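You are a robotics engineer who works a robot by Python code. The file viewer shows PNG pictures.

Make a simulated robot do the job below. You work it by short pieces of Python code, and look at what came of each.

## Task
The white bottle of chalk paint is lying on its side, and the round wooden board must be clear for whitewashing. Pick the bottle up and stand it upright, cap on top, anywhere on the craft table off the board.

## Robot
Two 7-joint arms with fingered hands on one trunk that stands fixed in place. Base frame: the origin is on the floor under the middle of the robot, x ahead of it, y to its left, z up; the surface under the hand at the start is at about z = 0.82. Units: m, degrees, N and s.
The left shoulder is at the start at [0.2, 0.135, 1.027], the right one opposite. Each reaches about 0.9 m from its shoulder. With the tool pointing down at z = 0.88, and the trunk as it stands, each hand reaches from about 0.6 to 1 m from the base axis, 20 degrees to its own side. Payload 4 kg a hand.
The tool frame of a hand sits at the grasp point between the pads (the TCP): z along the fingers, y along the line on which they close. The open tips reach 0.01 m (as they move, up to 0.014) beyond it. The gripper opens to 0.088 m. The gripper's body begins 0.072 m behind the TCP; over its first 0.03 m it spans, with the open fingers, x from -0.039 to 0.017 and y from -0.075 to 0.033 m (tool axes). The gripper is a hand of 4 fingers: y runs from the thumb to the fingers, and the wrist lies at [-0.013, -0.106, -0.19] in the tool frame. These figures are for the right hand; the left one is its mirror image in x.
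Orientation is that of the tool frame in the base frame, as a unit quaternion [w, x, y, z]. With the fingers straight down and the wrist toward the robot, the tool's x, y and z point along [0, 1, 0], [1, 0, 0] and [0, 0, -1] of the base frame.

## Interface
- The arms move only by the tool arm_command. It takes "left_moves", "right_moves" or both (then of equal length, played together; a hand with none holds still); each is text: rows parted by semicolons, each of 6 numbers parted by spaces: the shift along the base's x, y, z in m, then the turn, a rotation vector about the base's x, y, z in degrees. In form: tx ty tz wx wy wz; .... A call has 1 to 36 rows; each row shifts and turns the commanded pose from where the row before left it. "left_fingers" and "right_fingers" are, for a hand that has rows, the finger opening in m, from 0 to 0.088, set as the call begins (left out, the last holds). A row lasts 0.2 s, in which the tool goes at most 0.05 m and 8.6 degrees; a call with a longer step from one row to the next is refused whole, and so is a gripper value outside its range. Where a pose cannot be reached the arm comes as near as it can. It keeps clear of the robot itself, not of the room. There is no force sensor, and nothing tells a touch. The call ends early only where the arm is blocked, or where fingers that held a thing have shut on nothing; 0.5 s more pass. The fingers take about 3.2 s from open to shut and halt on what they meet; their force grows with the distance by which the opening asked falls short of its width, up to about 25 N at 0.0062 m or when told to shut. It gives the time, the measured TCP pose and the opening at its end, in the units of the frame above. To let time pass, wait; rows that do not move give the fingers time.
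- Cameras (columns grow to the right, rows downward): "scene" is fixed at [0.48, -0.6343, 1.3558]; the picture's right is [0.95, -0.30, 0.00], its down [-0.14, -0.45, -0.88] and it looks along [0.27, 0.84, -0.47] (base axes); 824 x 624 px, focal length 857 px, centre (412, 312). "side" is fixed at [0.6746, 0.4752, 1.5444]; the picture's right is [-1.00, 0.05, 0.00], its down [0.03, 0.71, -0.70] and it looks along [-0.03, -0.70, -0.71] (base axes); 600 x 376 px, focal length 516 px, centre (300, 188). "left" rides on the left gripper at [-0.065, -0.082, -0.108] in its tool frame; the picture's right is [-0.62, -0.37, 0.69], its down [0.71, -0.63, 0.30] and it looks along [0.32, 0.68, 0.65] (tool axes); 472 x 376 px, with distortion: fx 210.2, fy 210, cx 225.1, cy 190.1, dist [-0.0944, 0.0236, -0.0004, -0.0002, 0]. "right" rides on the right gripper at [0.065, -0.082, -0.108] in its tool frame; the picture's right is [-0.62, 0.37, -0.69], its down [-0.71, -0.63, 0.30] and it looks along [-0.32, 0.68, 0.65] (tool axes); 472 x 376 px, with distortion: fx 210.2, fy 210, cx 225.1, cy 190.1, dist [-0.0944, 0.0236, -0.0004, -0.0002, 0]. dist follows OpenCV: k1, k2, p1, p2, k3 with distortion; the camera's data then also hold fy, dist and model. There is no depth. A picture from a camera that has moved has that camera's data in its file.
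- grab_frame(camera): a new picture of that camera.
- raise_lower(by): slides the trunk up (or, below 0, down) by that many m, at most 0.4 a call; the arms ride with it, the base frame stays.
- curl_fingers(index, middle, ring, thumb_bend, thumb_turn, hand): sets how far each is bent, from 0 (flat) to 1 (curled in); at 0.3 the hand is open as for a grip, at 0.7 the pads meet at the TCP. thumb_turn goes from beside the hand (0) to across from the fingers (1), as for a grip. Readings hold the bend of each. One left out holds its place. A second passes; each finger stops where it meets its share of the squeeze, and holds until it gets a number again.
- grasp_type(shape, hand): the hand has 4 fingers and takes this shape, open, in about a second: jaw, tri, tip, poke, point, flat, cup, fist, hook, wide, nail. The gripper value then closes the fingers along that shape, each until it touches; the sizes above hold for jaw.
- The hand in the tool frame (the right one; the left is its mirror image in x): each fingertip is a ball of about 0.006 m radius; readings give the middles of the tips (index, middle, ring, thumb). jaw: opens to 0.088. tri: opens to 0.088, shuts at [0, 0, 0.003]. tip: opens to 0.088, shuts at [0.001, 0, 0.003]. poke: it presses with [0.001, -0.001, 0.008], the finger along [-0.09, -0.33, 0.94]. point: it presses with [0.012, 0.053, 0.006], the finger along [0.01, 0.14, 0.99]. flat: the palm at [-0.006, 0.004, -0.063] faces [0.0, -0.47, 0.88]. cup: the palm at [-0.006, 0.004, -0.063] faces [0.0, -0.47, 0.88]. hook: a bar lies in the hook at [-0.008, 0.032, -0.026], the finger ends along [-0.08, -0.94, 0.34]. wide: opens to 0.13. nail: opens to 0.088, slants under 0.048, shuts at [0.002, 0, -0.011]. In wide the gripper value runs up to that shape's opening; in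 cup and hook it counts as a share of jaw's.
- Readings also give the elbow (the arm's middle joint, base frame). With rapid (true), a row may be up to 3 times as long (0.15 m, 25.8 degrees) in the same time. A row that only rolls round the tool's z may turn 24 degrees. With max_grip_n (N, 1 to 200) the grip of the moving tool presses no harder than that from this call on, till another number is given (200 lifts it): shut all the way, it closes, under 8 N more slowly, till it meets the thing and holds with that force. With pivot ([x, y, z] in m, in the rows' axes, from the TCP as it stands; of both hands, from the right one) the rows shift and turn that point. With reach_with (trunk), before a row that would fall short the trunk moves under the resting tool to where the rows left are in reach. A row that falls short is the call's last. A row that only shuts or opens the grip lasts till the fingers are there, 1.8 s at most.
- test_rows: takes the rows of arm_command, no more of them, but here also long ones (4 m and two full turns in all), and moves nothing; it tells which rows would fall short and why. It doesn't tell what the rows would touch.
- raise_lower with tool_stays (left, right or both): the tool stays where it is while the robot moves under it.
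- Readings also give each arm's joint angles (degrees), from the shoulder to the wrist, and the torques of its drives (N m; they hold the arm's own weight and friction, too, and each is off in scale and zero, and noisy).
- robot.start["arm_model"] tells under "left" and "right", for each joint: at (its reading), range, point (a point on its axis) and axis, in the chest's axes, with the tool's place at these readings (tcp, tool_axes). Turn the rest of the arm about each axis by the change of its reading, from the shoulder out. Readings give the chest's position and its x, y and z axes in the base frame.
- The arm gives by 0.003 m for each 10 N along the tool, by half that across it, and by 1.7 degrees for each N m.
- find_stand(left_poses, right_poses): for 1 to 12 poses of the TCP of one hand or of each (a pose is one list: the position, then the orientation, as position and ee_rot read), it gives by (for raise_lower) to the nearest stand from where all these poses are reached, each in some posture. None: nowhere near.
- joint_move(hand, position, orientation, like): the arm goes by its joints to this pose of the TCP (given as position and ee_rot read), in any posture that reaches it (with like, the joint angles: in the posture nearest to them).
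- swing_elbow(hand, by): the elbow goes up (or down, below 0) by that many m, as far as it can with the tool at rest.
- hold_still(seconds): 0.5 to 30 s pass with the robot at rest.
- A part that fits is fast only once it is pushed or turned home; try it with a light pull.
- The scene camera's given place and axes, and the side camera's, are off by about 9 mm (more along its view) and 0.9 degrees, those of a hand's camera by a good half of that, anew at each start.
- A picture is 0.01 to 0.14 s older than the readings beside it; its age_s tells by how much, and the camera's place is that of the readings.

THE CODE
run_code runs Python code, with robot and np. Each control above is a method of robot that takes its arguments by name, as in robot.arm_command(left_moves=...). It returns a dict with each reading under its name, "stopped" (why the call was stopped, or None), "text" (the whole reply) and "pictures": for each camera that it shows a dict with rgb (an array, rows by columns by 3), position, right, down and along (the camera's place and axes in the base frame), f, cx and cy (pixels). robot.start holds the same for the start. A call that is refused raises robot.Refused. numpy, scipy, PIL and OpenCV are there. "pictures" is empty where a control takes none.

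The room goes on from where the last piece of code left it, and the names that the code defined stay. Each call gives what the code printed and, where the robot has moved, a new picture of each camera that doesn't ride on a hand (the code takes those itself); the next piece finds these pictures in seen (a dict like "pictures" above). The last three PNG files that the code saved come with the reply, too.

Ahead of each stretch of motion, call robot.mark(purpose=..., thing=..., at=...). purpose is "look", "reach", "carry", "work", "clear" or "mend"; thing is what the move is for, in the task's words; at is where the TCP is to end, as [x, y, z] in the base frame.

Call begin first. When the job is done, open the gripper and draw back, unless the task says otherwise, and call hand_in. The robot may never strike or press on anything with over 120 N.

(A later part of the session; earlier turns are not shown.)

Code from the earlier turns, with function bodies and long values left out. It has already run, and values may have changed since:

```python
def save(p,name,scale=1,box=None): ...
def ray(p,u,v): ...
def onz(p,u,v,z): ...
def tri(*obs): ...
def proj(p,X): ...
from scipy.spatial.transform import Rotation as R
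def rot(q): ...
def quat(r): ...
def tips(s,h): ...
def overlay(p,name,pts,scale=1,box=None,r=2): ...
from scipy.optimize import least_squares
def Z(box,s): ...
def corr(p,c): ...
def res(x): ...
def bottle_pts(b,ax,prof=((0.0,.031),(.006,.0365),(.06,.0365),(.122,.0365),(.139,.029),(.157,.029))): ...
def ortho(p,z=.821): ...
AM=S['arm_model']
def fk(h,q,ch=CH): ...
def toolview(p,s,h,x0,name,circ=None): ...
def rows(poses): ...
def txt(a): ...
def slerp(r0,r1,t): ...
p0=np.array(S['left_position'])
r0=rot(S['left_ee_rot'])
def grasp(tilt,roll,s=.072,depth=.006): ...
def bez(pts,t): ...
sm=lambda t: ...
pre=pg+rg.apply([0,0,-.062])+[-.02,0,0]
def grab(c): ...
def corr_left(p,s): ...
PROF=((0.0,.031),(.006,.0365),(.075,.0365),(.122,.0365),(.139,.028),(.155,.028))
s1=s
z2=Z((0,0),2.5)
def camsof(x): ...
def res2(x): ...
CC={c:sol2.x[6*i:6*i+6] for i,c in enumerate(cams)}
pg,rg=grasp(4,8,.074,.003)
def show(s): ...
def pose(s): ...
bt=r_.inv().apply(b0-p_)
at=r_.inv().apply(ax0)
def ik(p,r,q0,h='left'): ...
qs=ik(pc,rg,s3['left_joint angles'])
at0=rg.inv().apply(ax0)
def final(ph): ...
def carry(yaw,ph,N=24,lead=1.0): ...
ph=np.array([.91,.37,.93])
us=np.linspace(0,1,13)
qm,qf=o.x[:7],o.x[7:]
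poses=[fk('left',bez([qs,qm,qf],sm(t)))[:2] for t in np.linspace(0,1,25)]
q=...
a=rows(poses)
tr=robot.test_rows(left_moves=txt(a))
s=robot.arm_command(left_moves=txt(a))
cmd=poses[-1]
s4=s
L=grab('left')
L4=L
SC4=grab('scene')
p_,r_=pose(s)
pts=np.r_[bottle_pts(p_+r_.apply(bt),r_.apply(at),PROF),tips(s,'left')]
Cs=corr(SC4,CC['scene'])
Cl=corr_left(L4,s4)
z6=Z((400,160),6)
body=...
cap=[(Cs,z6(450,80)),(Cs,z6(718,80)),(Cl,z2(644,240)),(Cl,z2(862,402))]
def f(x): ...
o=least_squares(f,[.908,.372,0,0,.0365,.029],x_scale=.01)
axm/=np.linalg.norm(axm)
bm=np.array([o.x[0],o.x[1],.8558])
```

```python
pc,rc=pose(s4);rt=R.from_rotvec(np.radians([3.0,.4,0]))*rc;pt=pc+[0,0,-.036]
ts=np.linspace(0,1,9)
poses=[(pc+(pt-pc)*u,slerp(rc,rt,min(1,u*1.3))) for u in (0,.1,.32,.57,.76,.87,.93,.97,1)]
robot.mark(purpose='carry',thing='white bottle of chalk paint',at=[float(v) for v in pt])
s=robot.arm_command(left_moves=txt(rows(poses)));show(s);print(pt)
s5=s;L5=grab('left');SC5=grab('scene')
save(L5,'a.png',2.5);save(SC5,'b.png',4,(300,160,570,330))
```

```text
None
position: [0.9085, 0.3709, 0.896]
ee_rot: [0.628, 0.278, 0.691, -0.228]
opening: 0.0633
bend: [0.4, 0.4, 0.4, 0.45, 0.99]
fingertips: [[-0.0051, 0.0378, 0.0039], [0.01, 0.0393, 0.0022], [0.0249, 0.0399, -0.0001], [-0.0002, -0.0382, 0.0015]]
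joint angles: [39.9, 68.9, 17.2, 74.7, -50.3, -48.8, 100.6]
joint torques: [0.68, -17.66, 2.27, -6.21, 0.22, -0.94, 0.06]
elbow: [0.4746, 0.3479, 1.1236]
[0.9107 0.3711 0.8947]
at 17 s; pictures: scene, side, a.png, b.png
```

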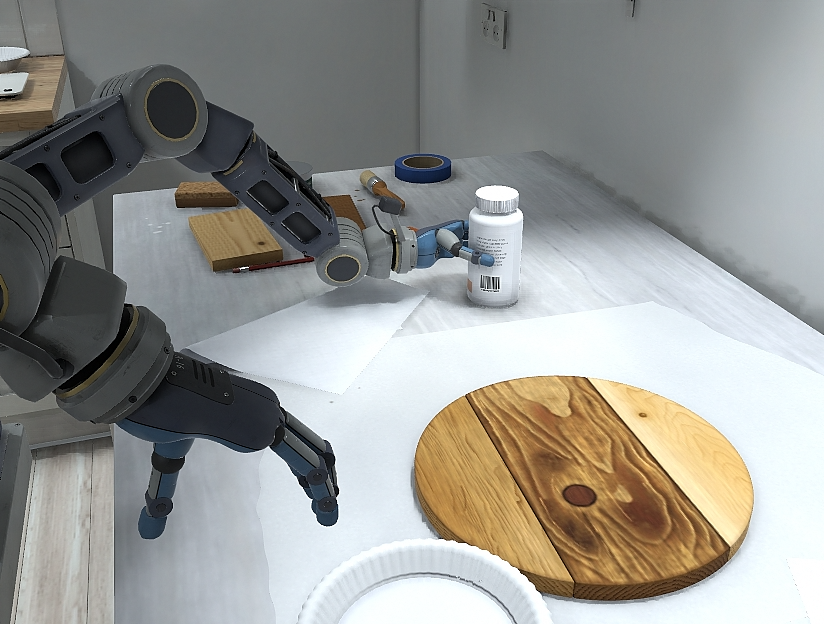

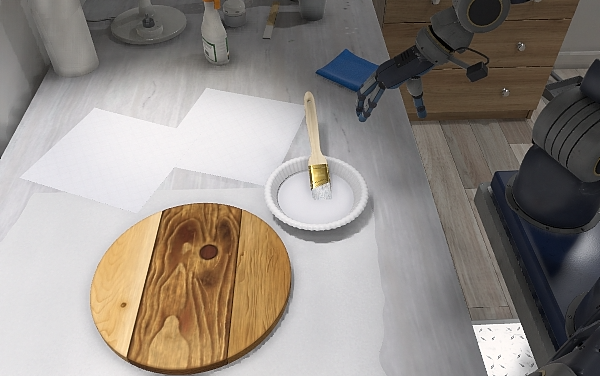

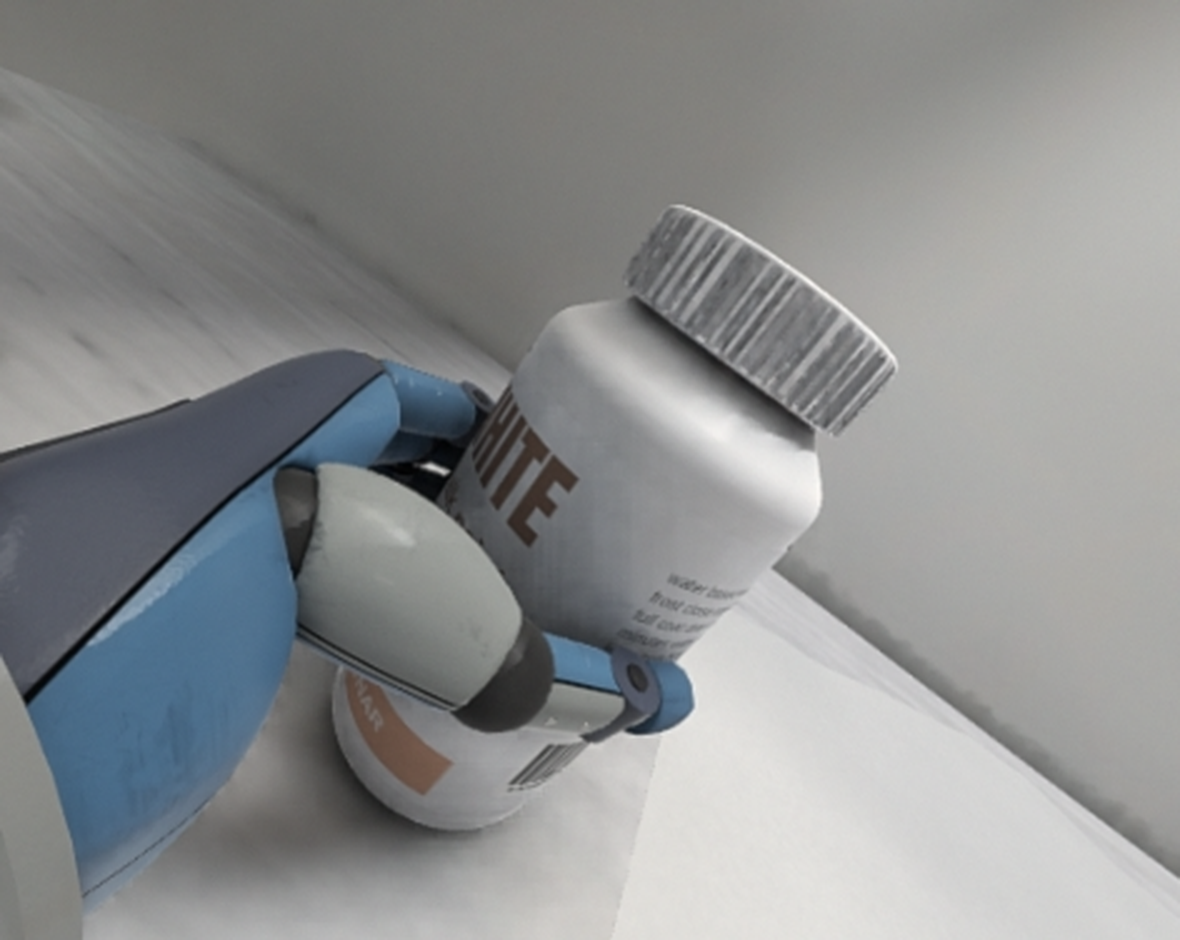

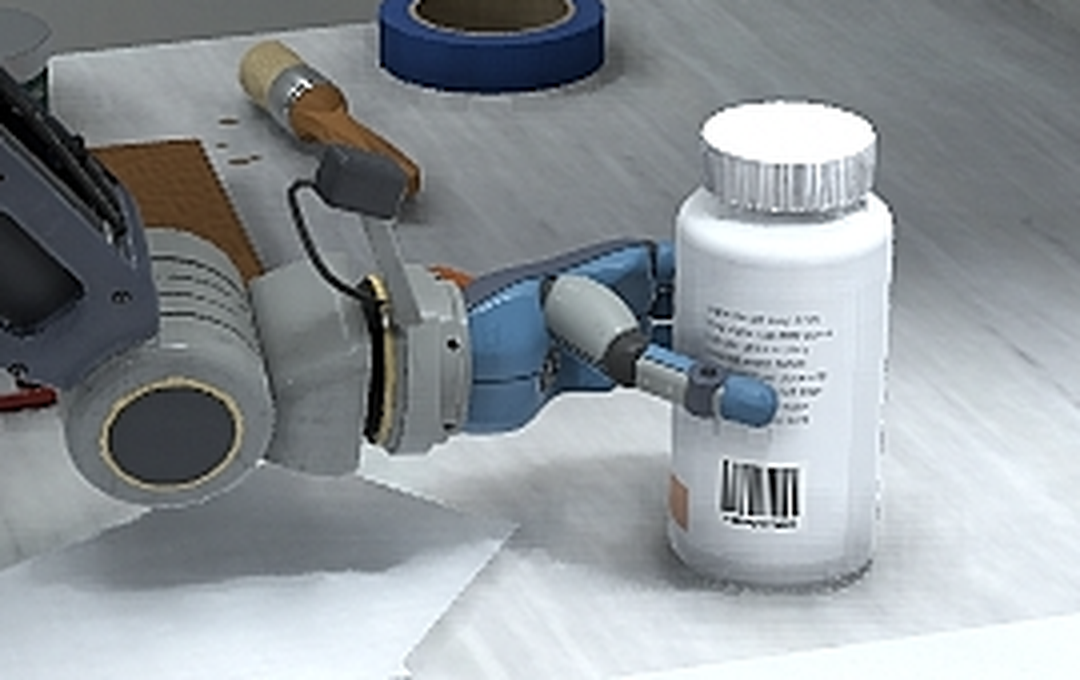

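```python
s=robot.arm_command(left_moves='0 0 -0.0015 0 0 0');show(s)
if s['left_joint torques'][5]>-.75:
    pc,rc=pose(s);back=-rc.apply([0,0,1]);back[2]=0;back/=np.linalg.norm(back)
    pe=pc+back*.07+[-.08,0,.09];print(pe)
    robot.mark(purpose='clear',thing='white bottle of chalk paint',at=[float(v) for v in pe])
    s=robot.arm_command(left_moves='0 0 0 0 0 0',left_fingers=.088);show(s)
save(grab('left'),'a.png',2.5);save(grab('scene'),'b.png',4,(300,160,570,330))
```

```text
None
position: [0.9102, 0.3696, 0.8945]
ee_rot: [0.627, 0.277, 0.691, -0.229]
opening: 0.0639
bend: [0.4, 0.4, 0.4, 0.45, 0.99]
fingertips: [[-0.0051, 0.0378, 0.0039], [0.0093, 0.0393, 0.0038], [0.0249, 0.0399, -0.0001], [-0.0002, -0.0382, 0.0015]]
joint angles: [39.8, 68.9, 17.3, 74.6, -50.2, -48.7, 100.6]
joint torques: [0.1, -16.85, 2.07, -5.45, 0.15, -0.77, 0.03]
elbow: [0.4746, 0.3479, 1.1236]
at 17 s; pictures: scene, side, a.png, b.png
```

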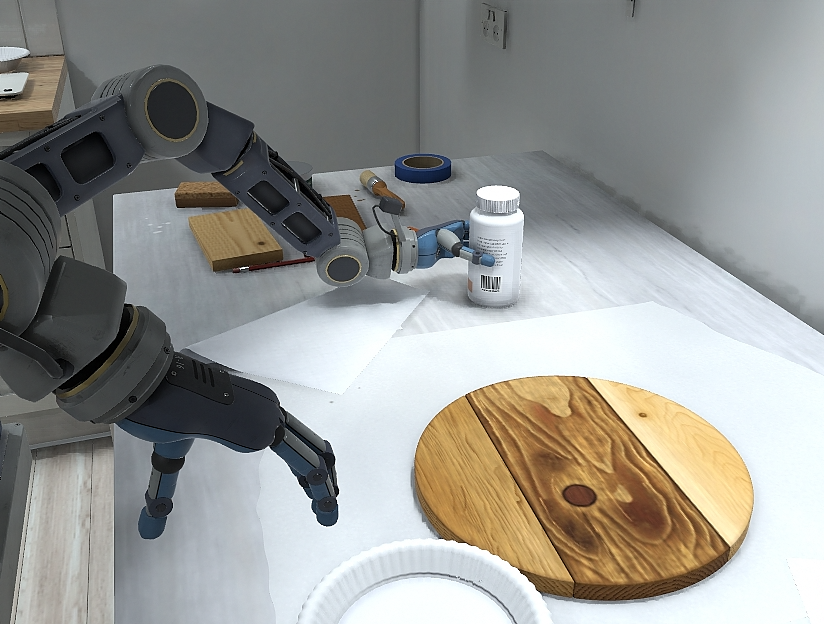

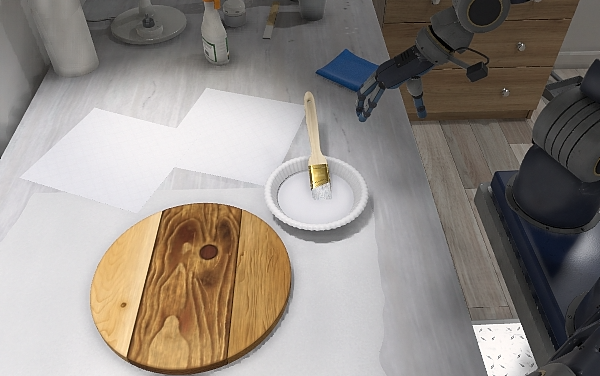

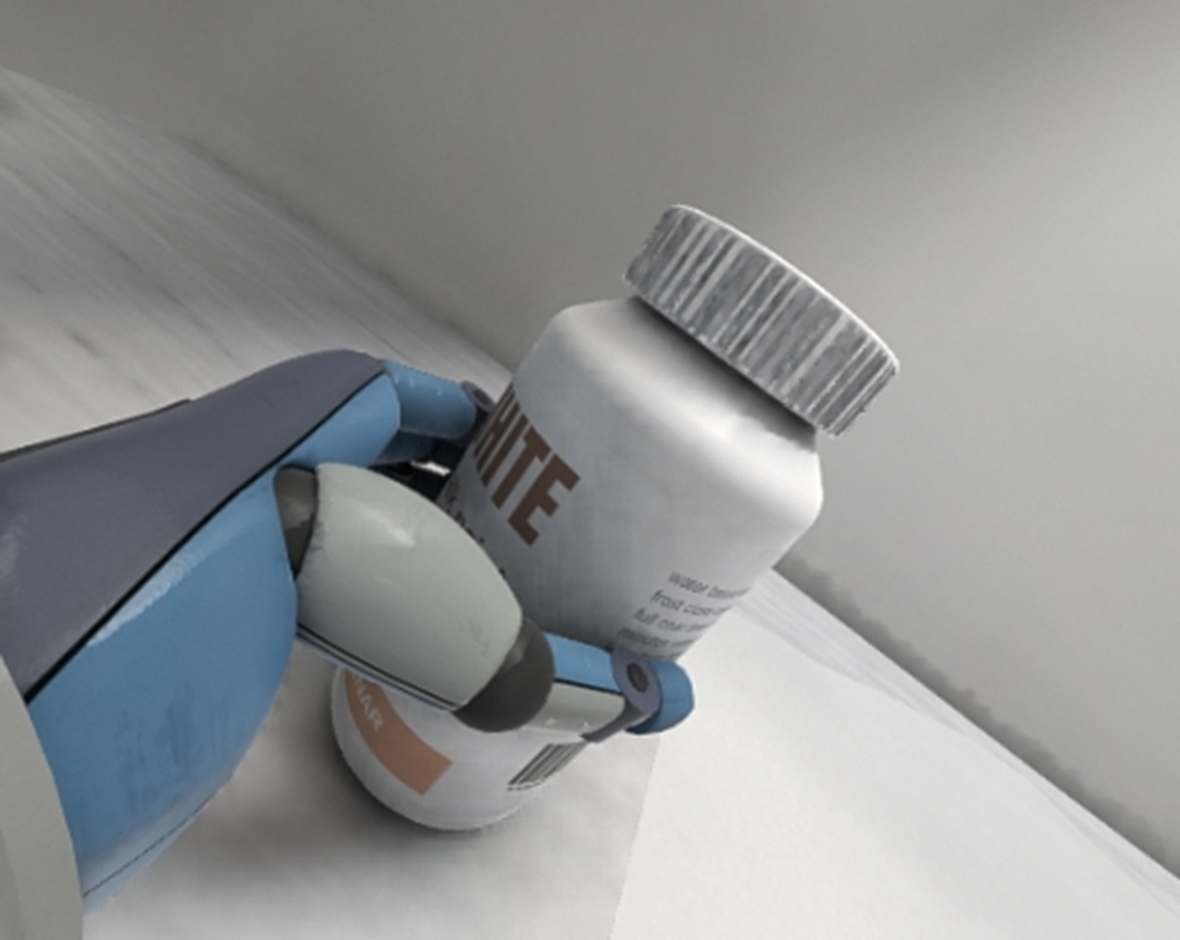

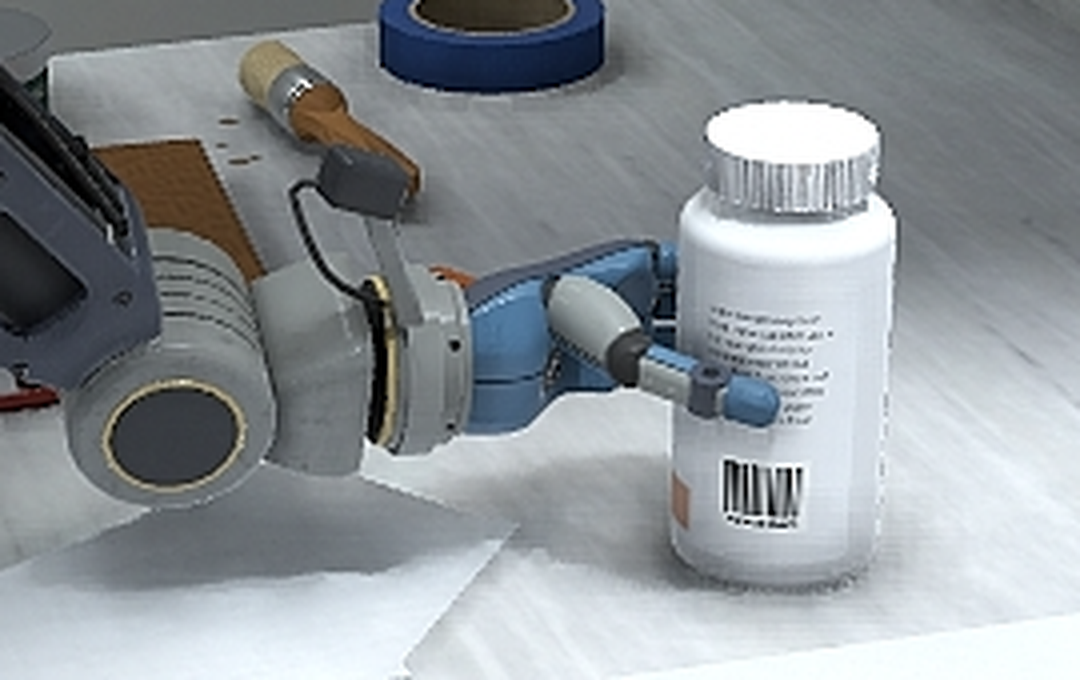

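```python
pc,rc=pose(s);back=-rc.apply([0,0,1]);back[2]=0;back/=np.linalg.norm(back)
pe=pc+back*.07+[-.08,0,.08]
poses=[(bez([pc,pc+back*.05+[0,0,.003],pc+back*.08+[-.02,0,.03],pe],sm(t)),rc) for t in np.linspace(0,1,11)]
a=rows(poses);t=robot.test_rows(left_moves=txt(a))['text'];print(t)
robot.mark(purpose='clear',thing='white bottle of chalk paint',at=[float(v) for v in pe])
s=robot.arm_command(left_moves='0 0 0 0 0 0',left_fingers=.088);show(s)
if s['left_opening']>.084 and 'every row is in reach' in t:
    s=robot.arm_command(left_moves=txt(a));show(s)
save(grab('left'),'a.png',2);SC=grab('scene')
overlay(corr(SC,CC['scene']),'b.png',bottle_pts([.907,.372,.8208],[0,0,1],PROF),4,(300,140,570,330),1)
```

```text
every row is in reach
left fingertips at the last pose, as now bent (base frame): [[0.807, 0.442, 0.979], [0.806, 0.445, 0.966], [0.804, 0.449, 0.951], [0.754, 0.387, 0.972]]
None
position: [0.9099, 0.3713, 0.8933]
ee_rot: [0.628, 0.277, 0.69, -0.229]
opening: 0.0842
bend: [0.3, 0.3, 0.3, 0.1, 0.98]
fingertips: [[-0.0052, 0.0495, 0.0021], [0.0096, 0.0505, 0.0028], [0.0245, 0.0495, -0.0001], [-0.0001, -0.0512, 0.0012]]
joint angles: [39.8, 69.1, 17.2, 74.6, -50.2, -48.7, 100.5]
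joint torques: [0.15, -16.01, 1.64, -4.64, 0.16, -0.53, -0.02]
elbow: [0.4743, 0.3504, 1.1243]
None
position: [0.7781, 0.4182, 0.9751]
ee_rot: [0.627, 0.277, 0.691, -0.229]
opening: 0.0842
bend: [0.3, 0.3, 0.3, 0.01, 0.97]
fingertips: [[-0.0054, 0.05, 0.0025], [0.0096, 0.0505, 0.0028], [0.0245, 0.0495, -0.0001], [-0.0007, -0.0497, 0.0008]]
joint angles: [52.7, 50.1, 14.5, 100.0, -57.1, -58.6, 103.4]
joint torques: [0.22, -13.57, 1.1, -4.36, 0.24, -0.56, 0.03]
elbow: [0.3906, 0.3706, 1.2304]
at 21 s; pictures: scene, side, a.png, b.png
```

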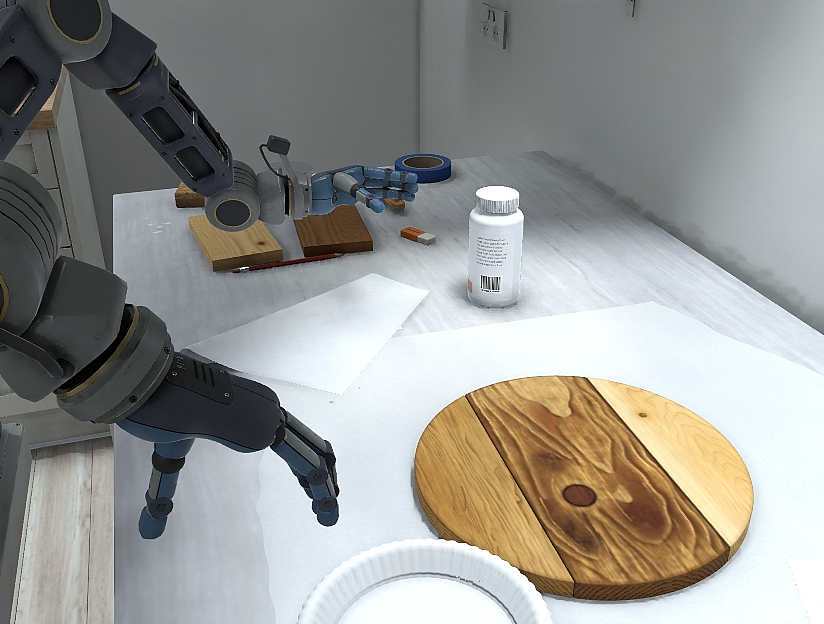

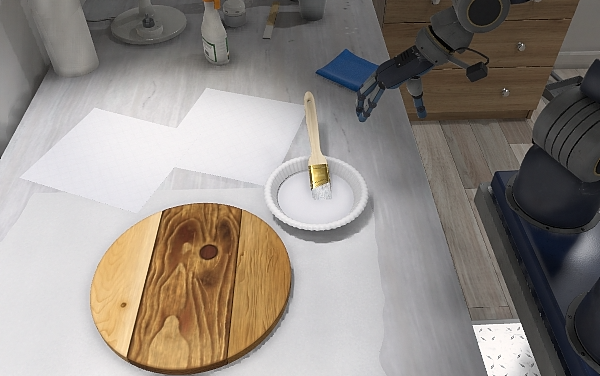

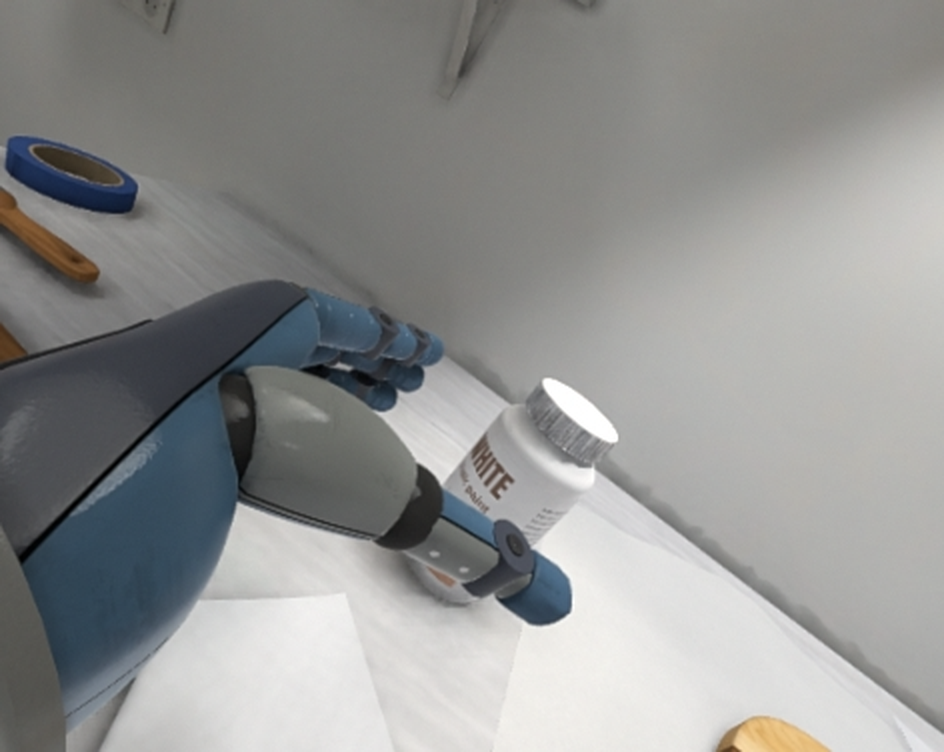

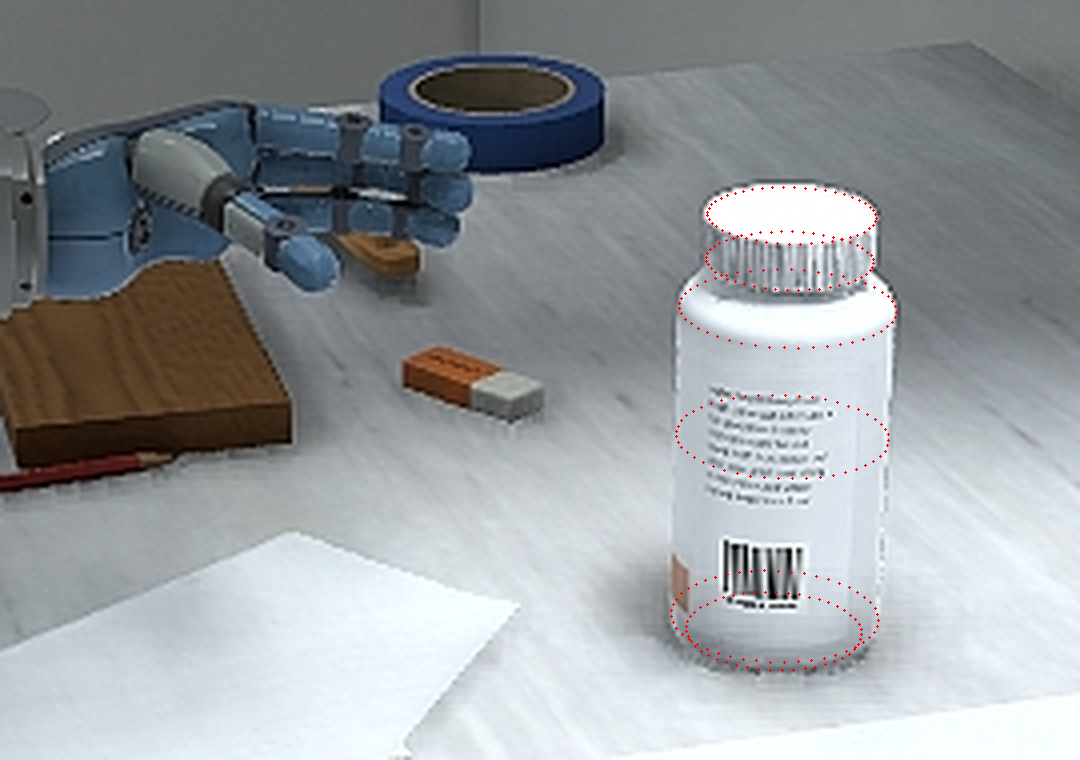

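Request:
hand_in()

```text
Handed in.
```

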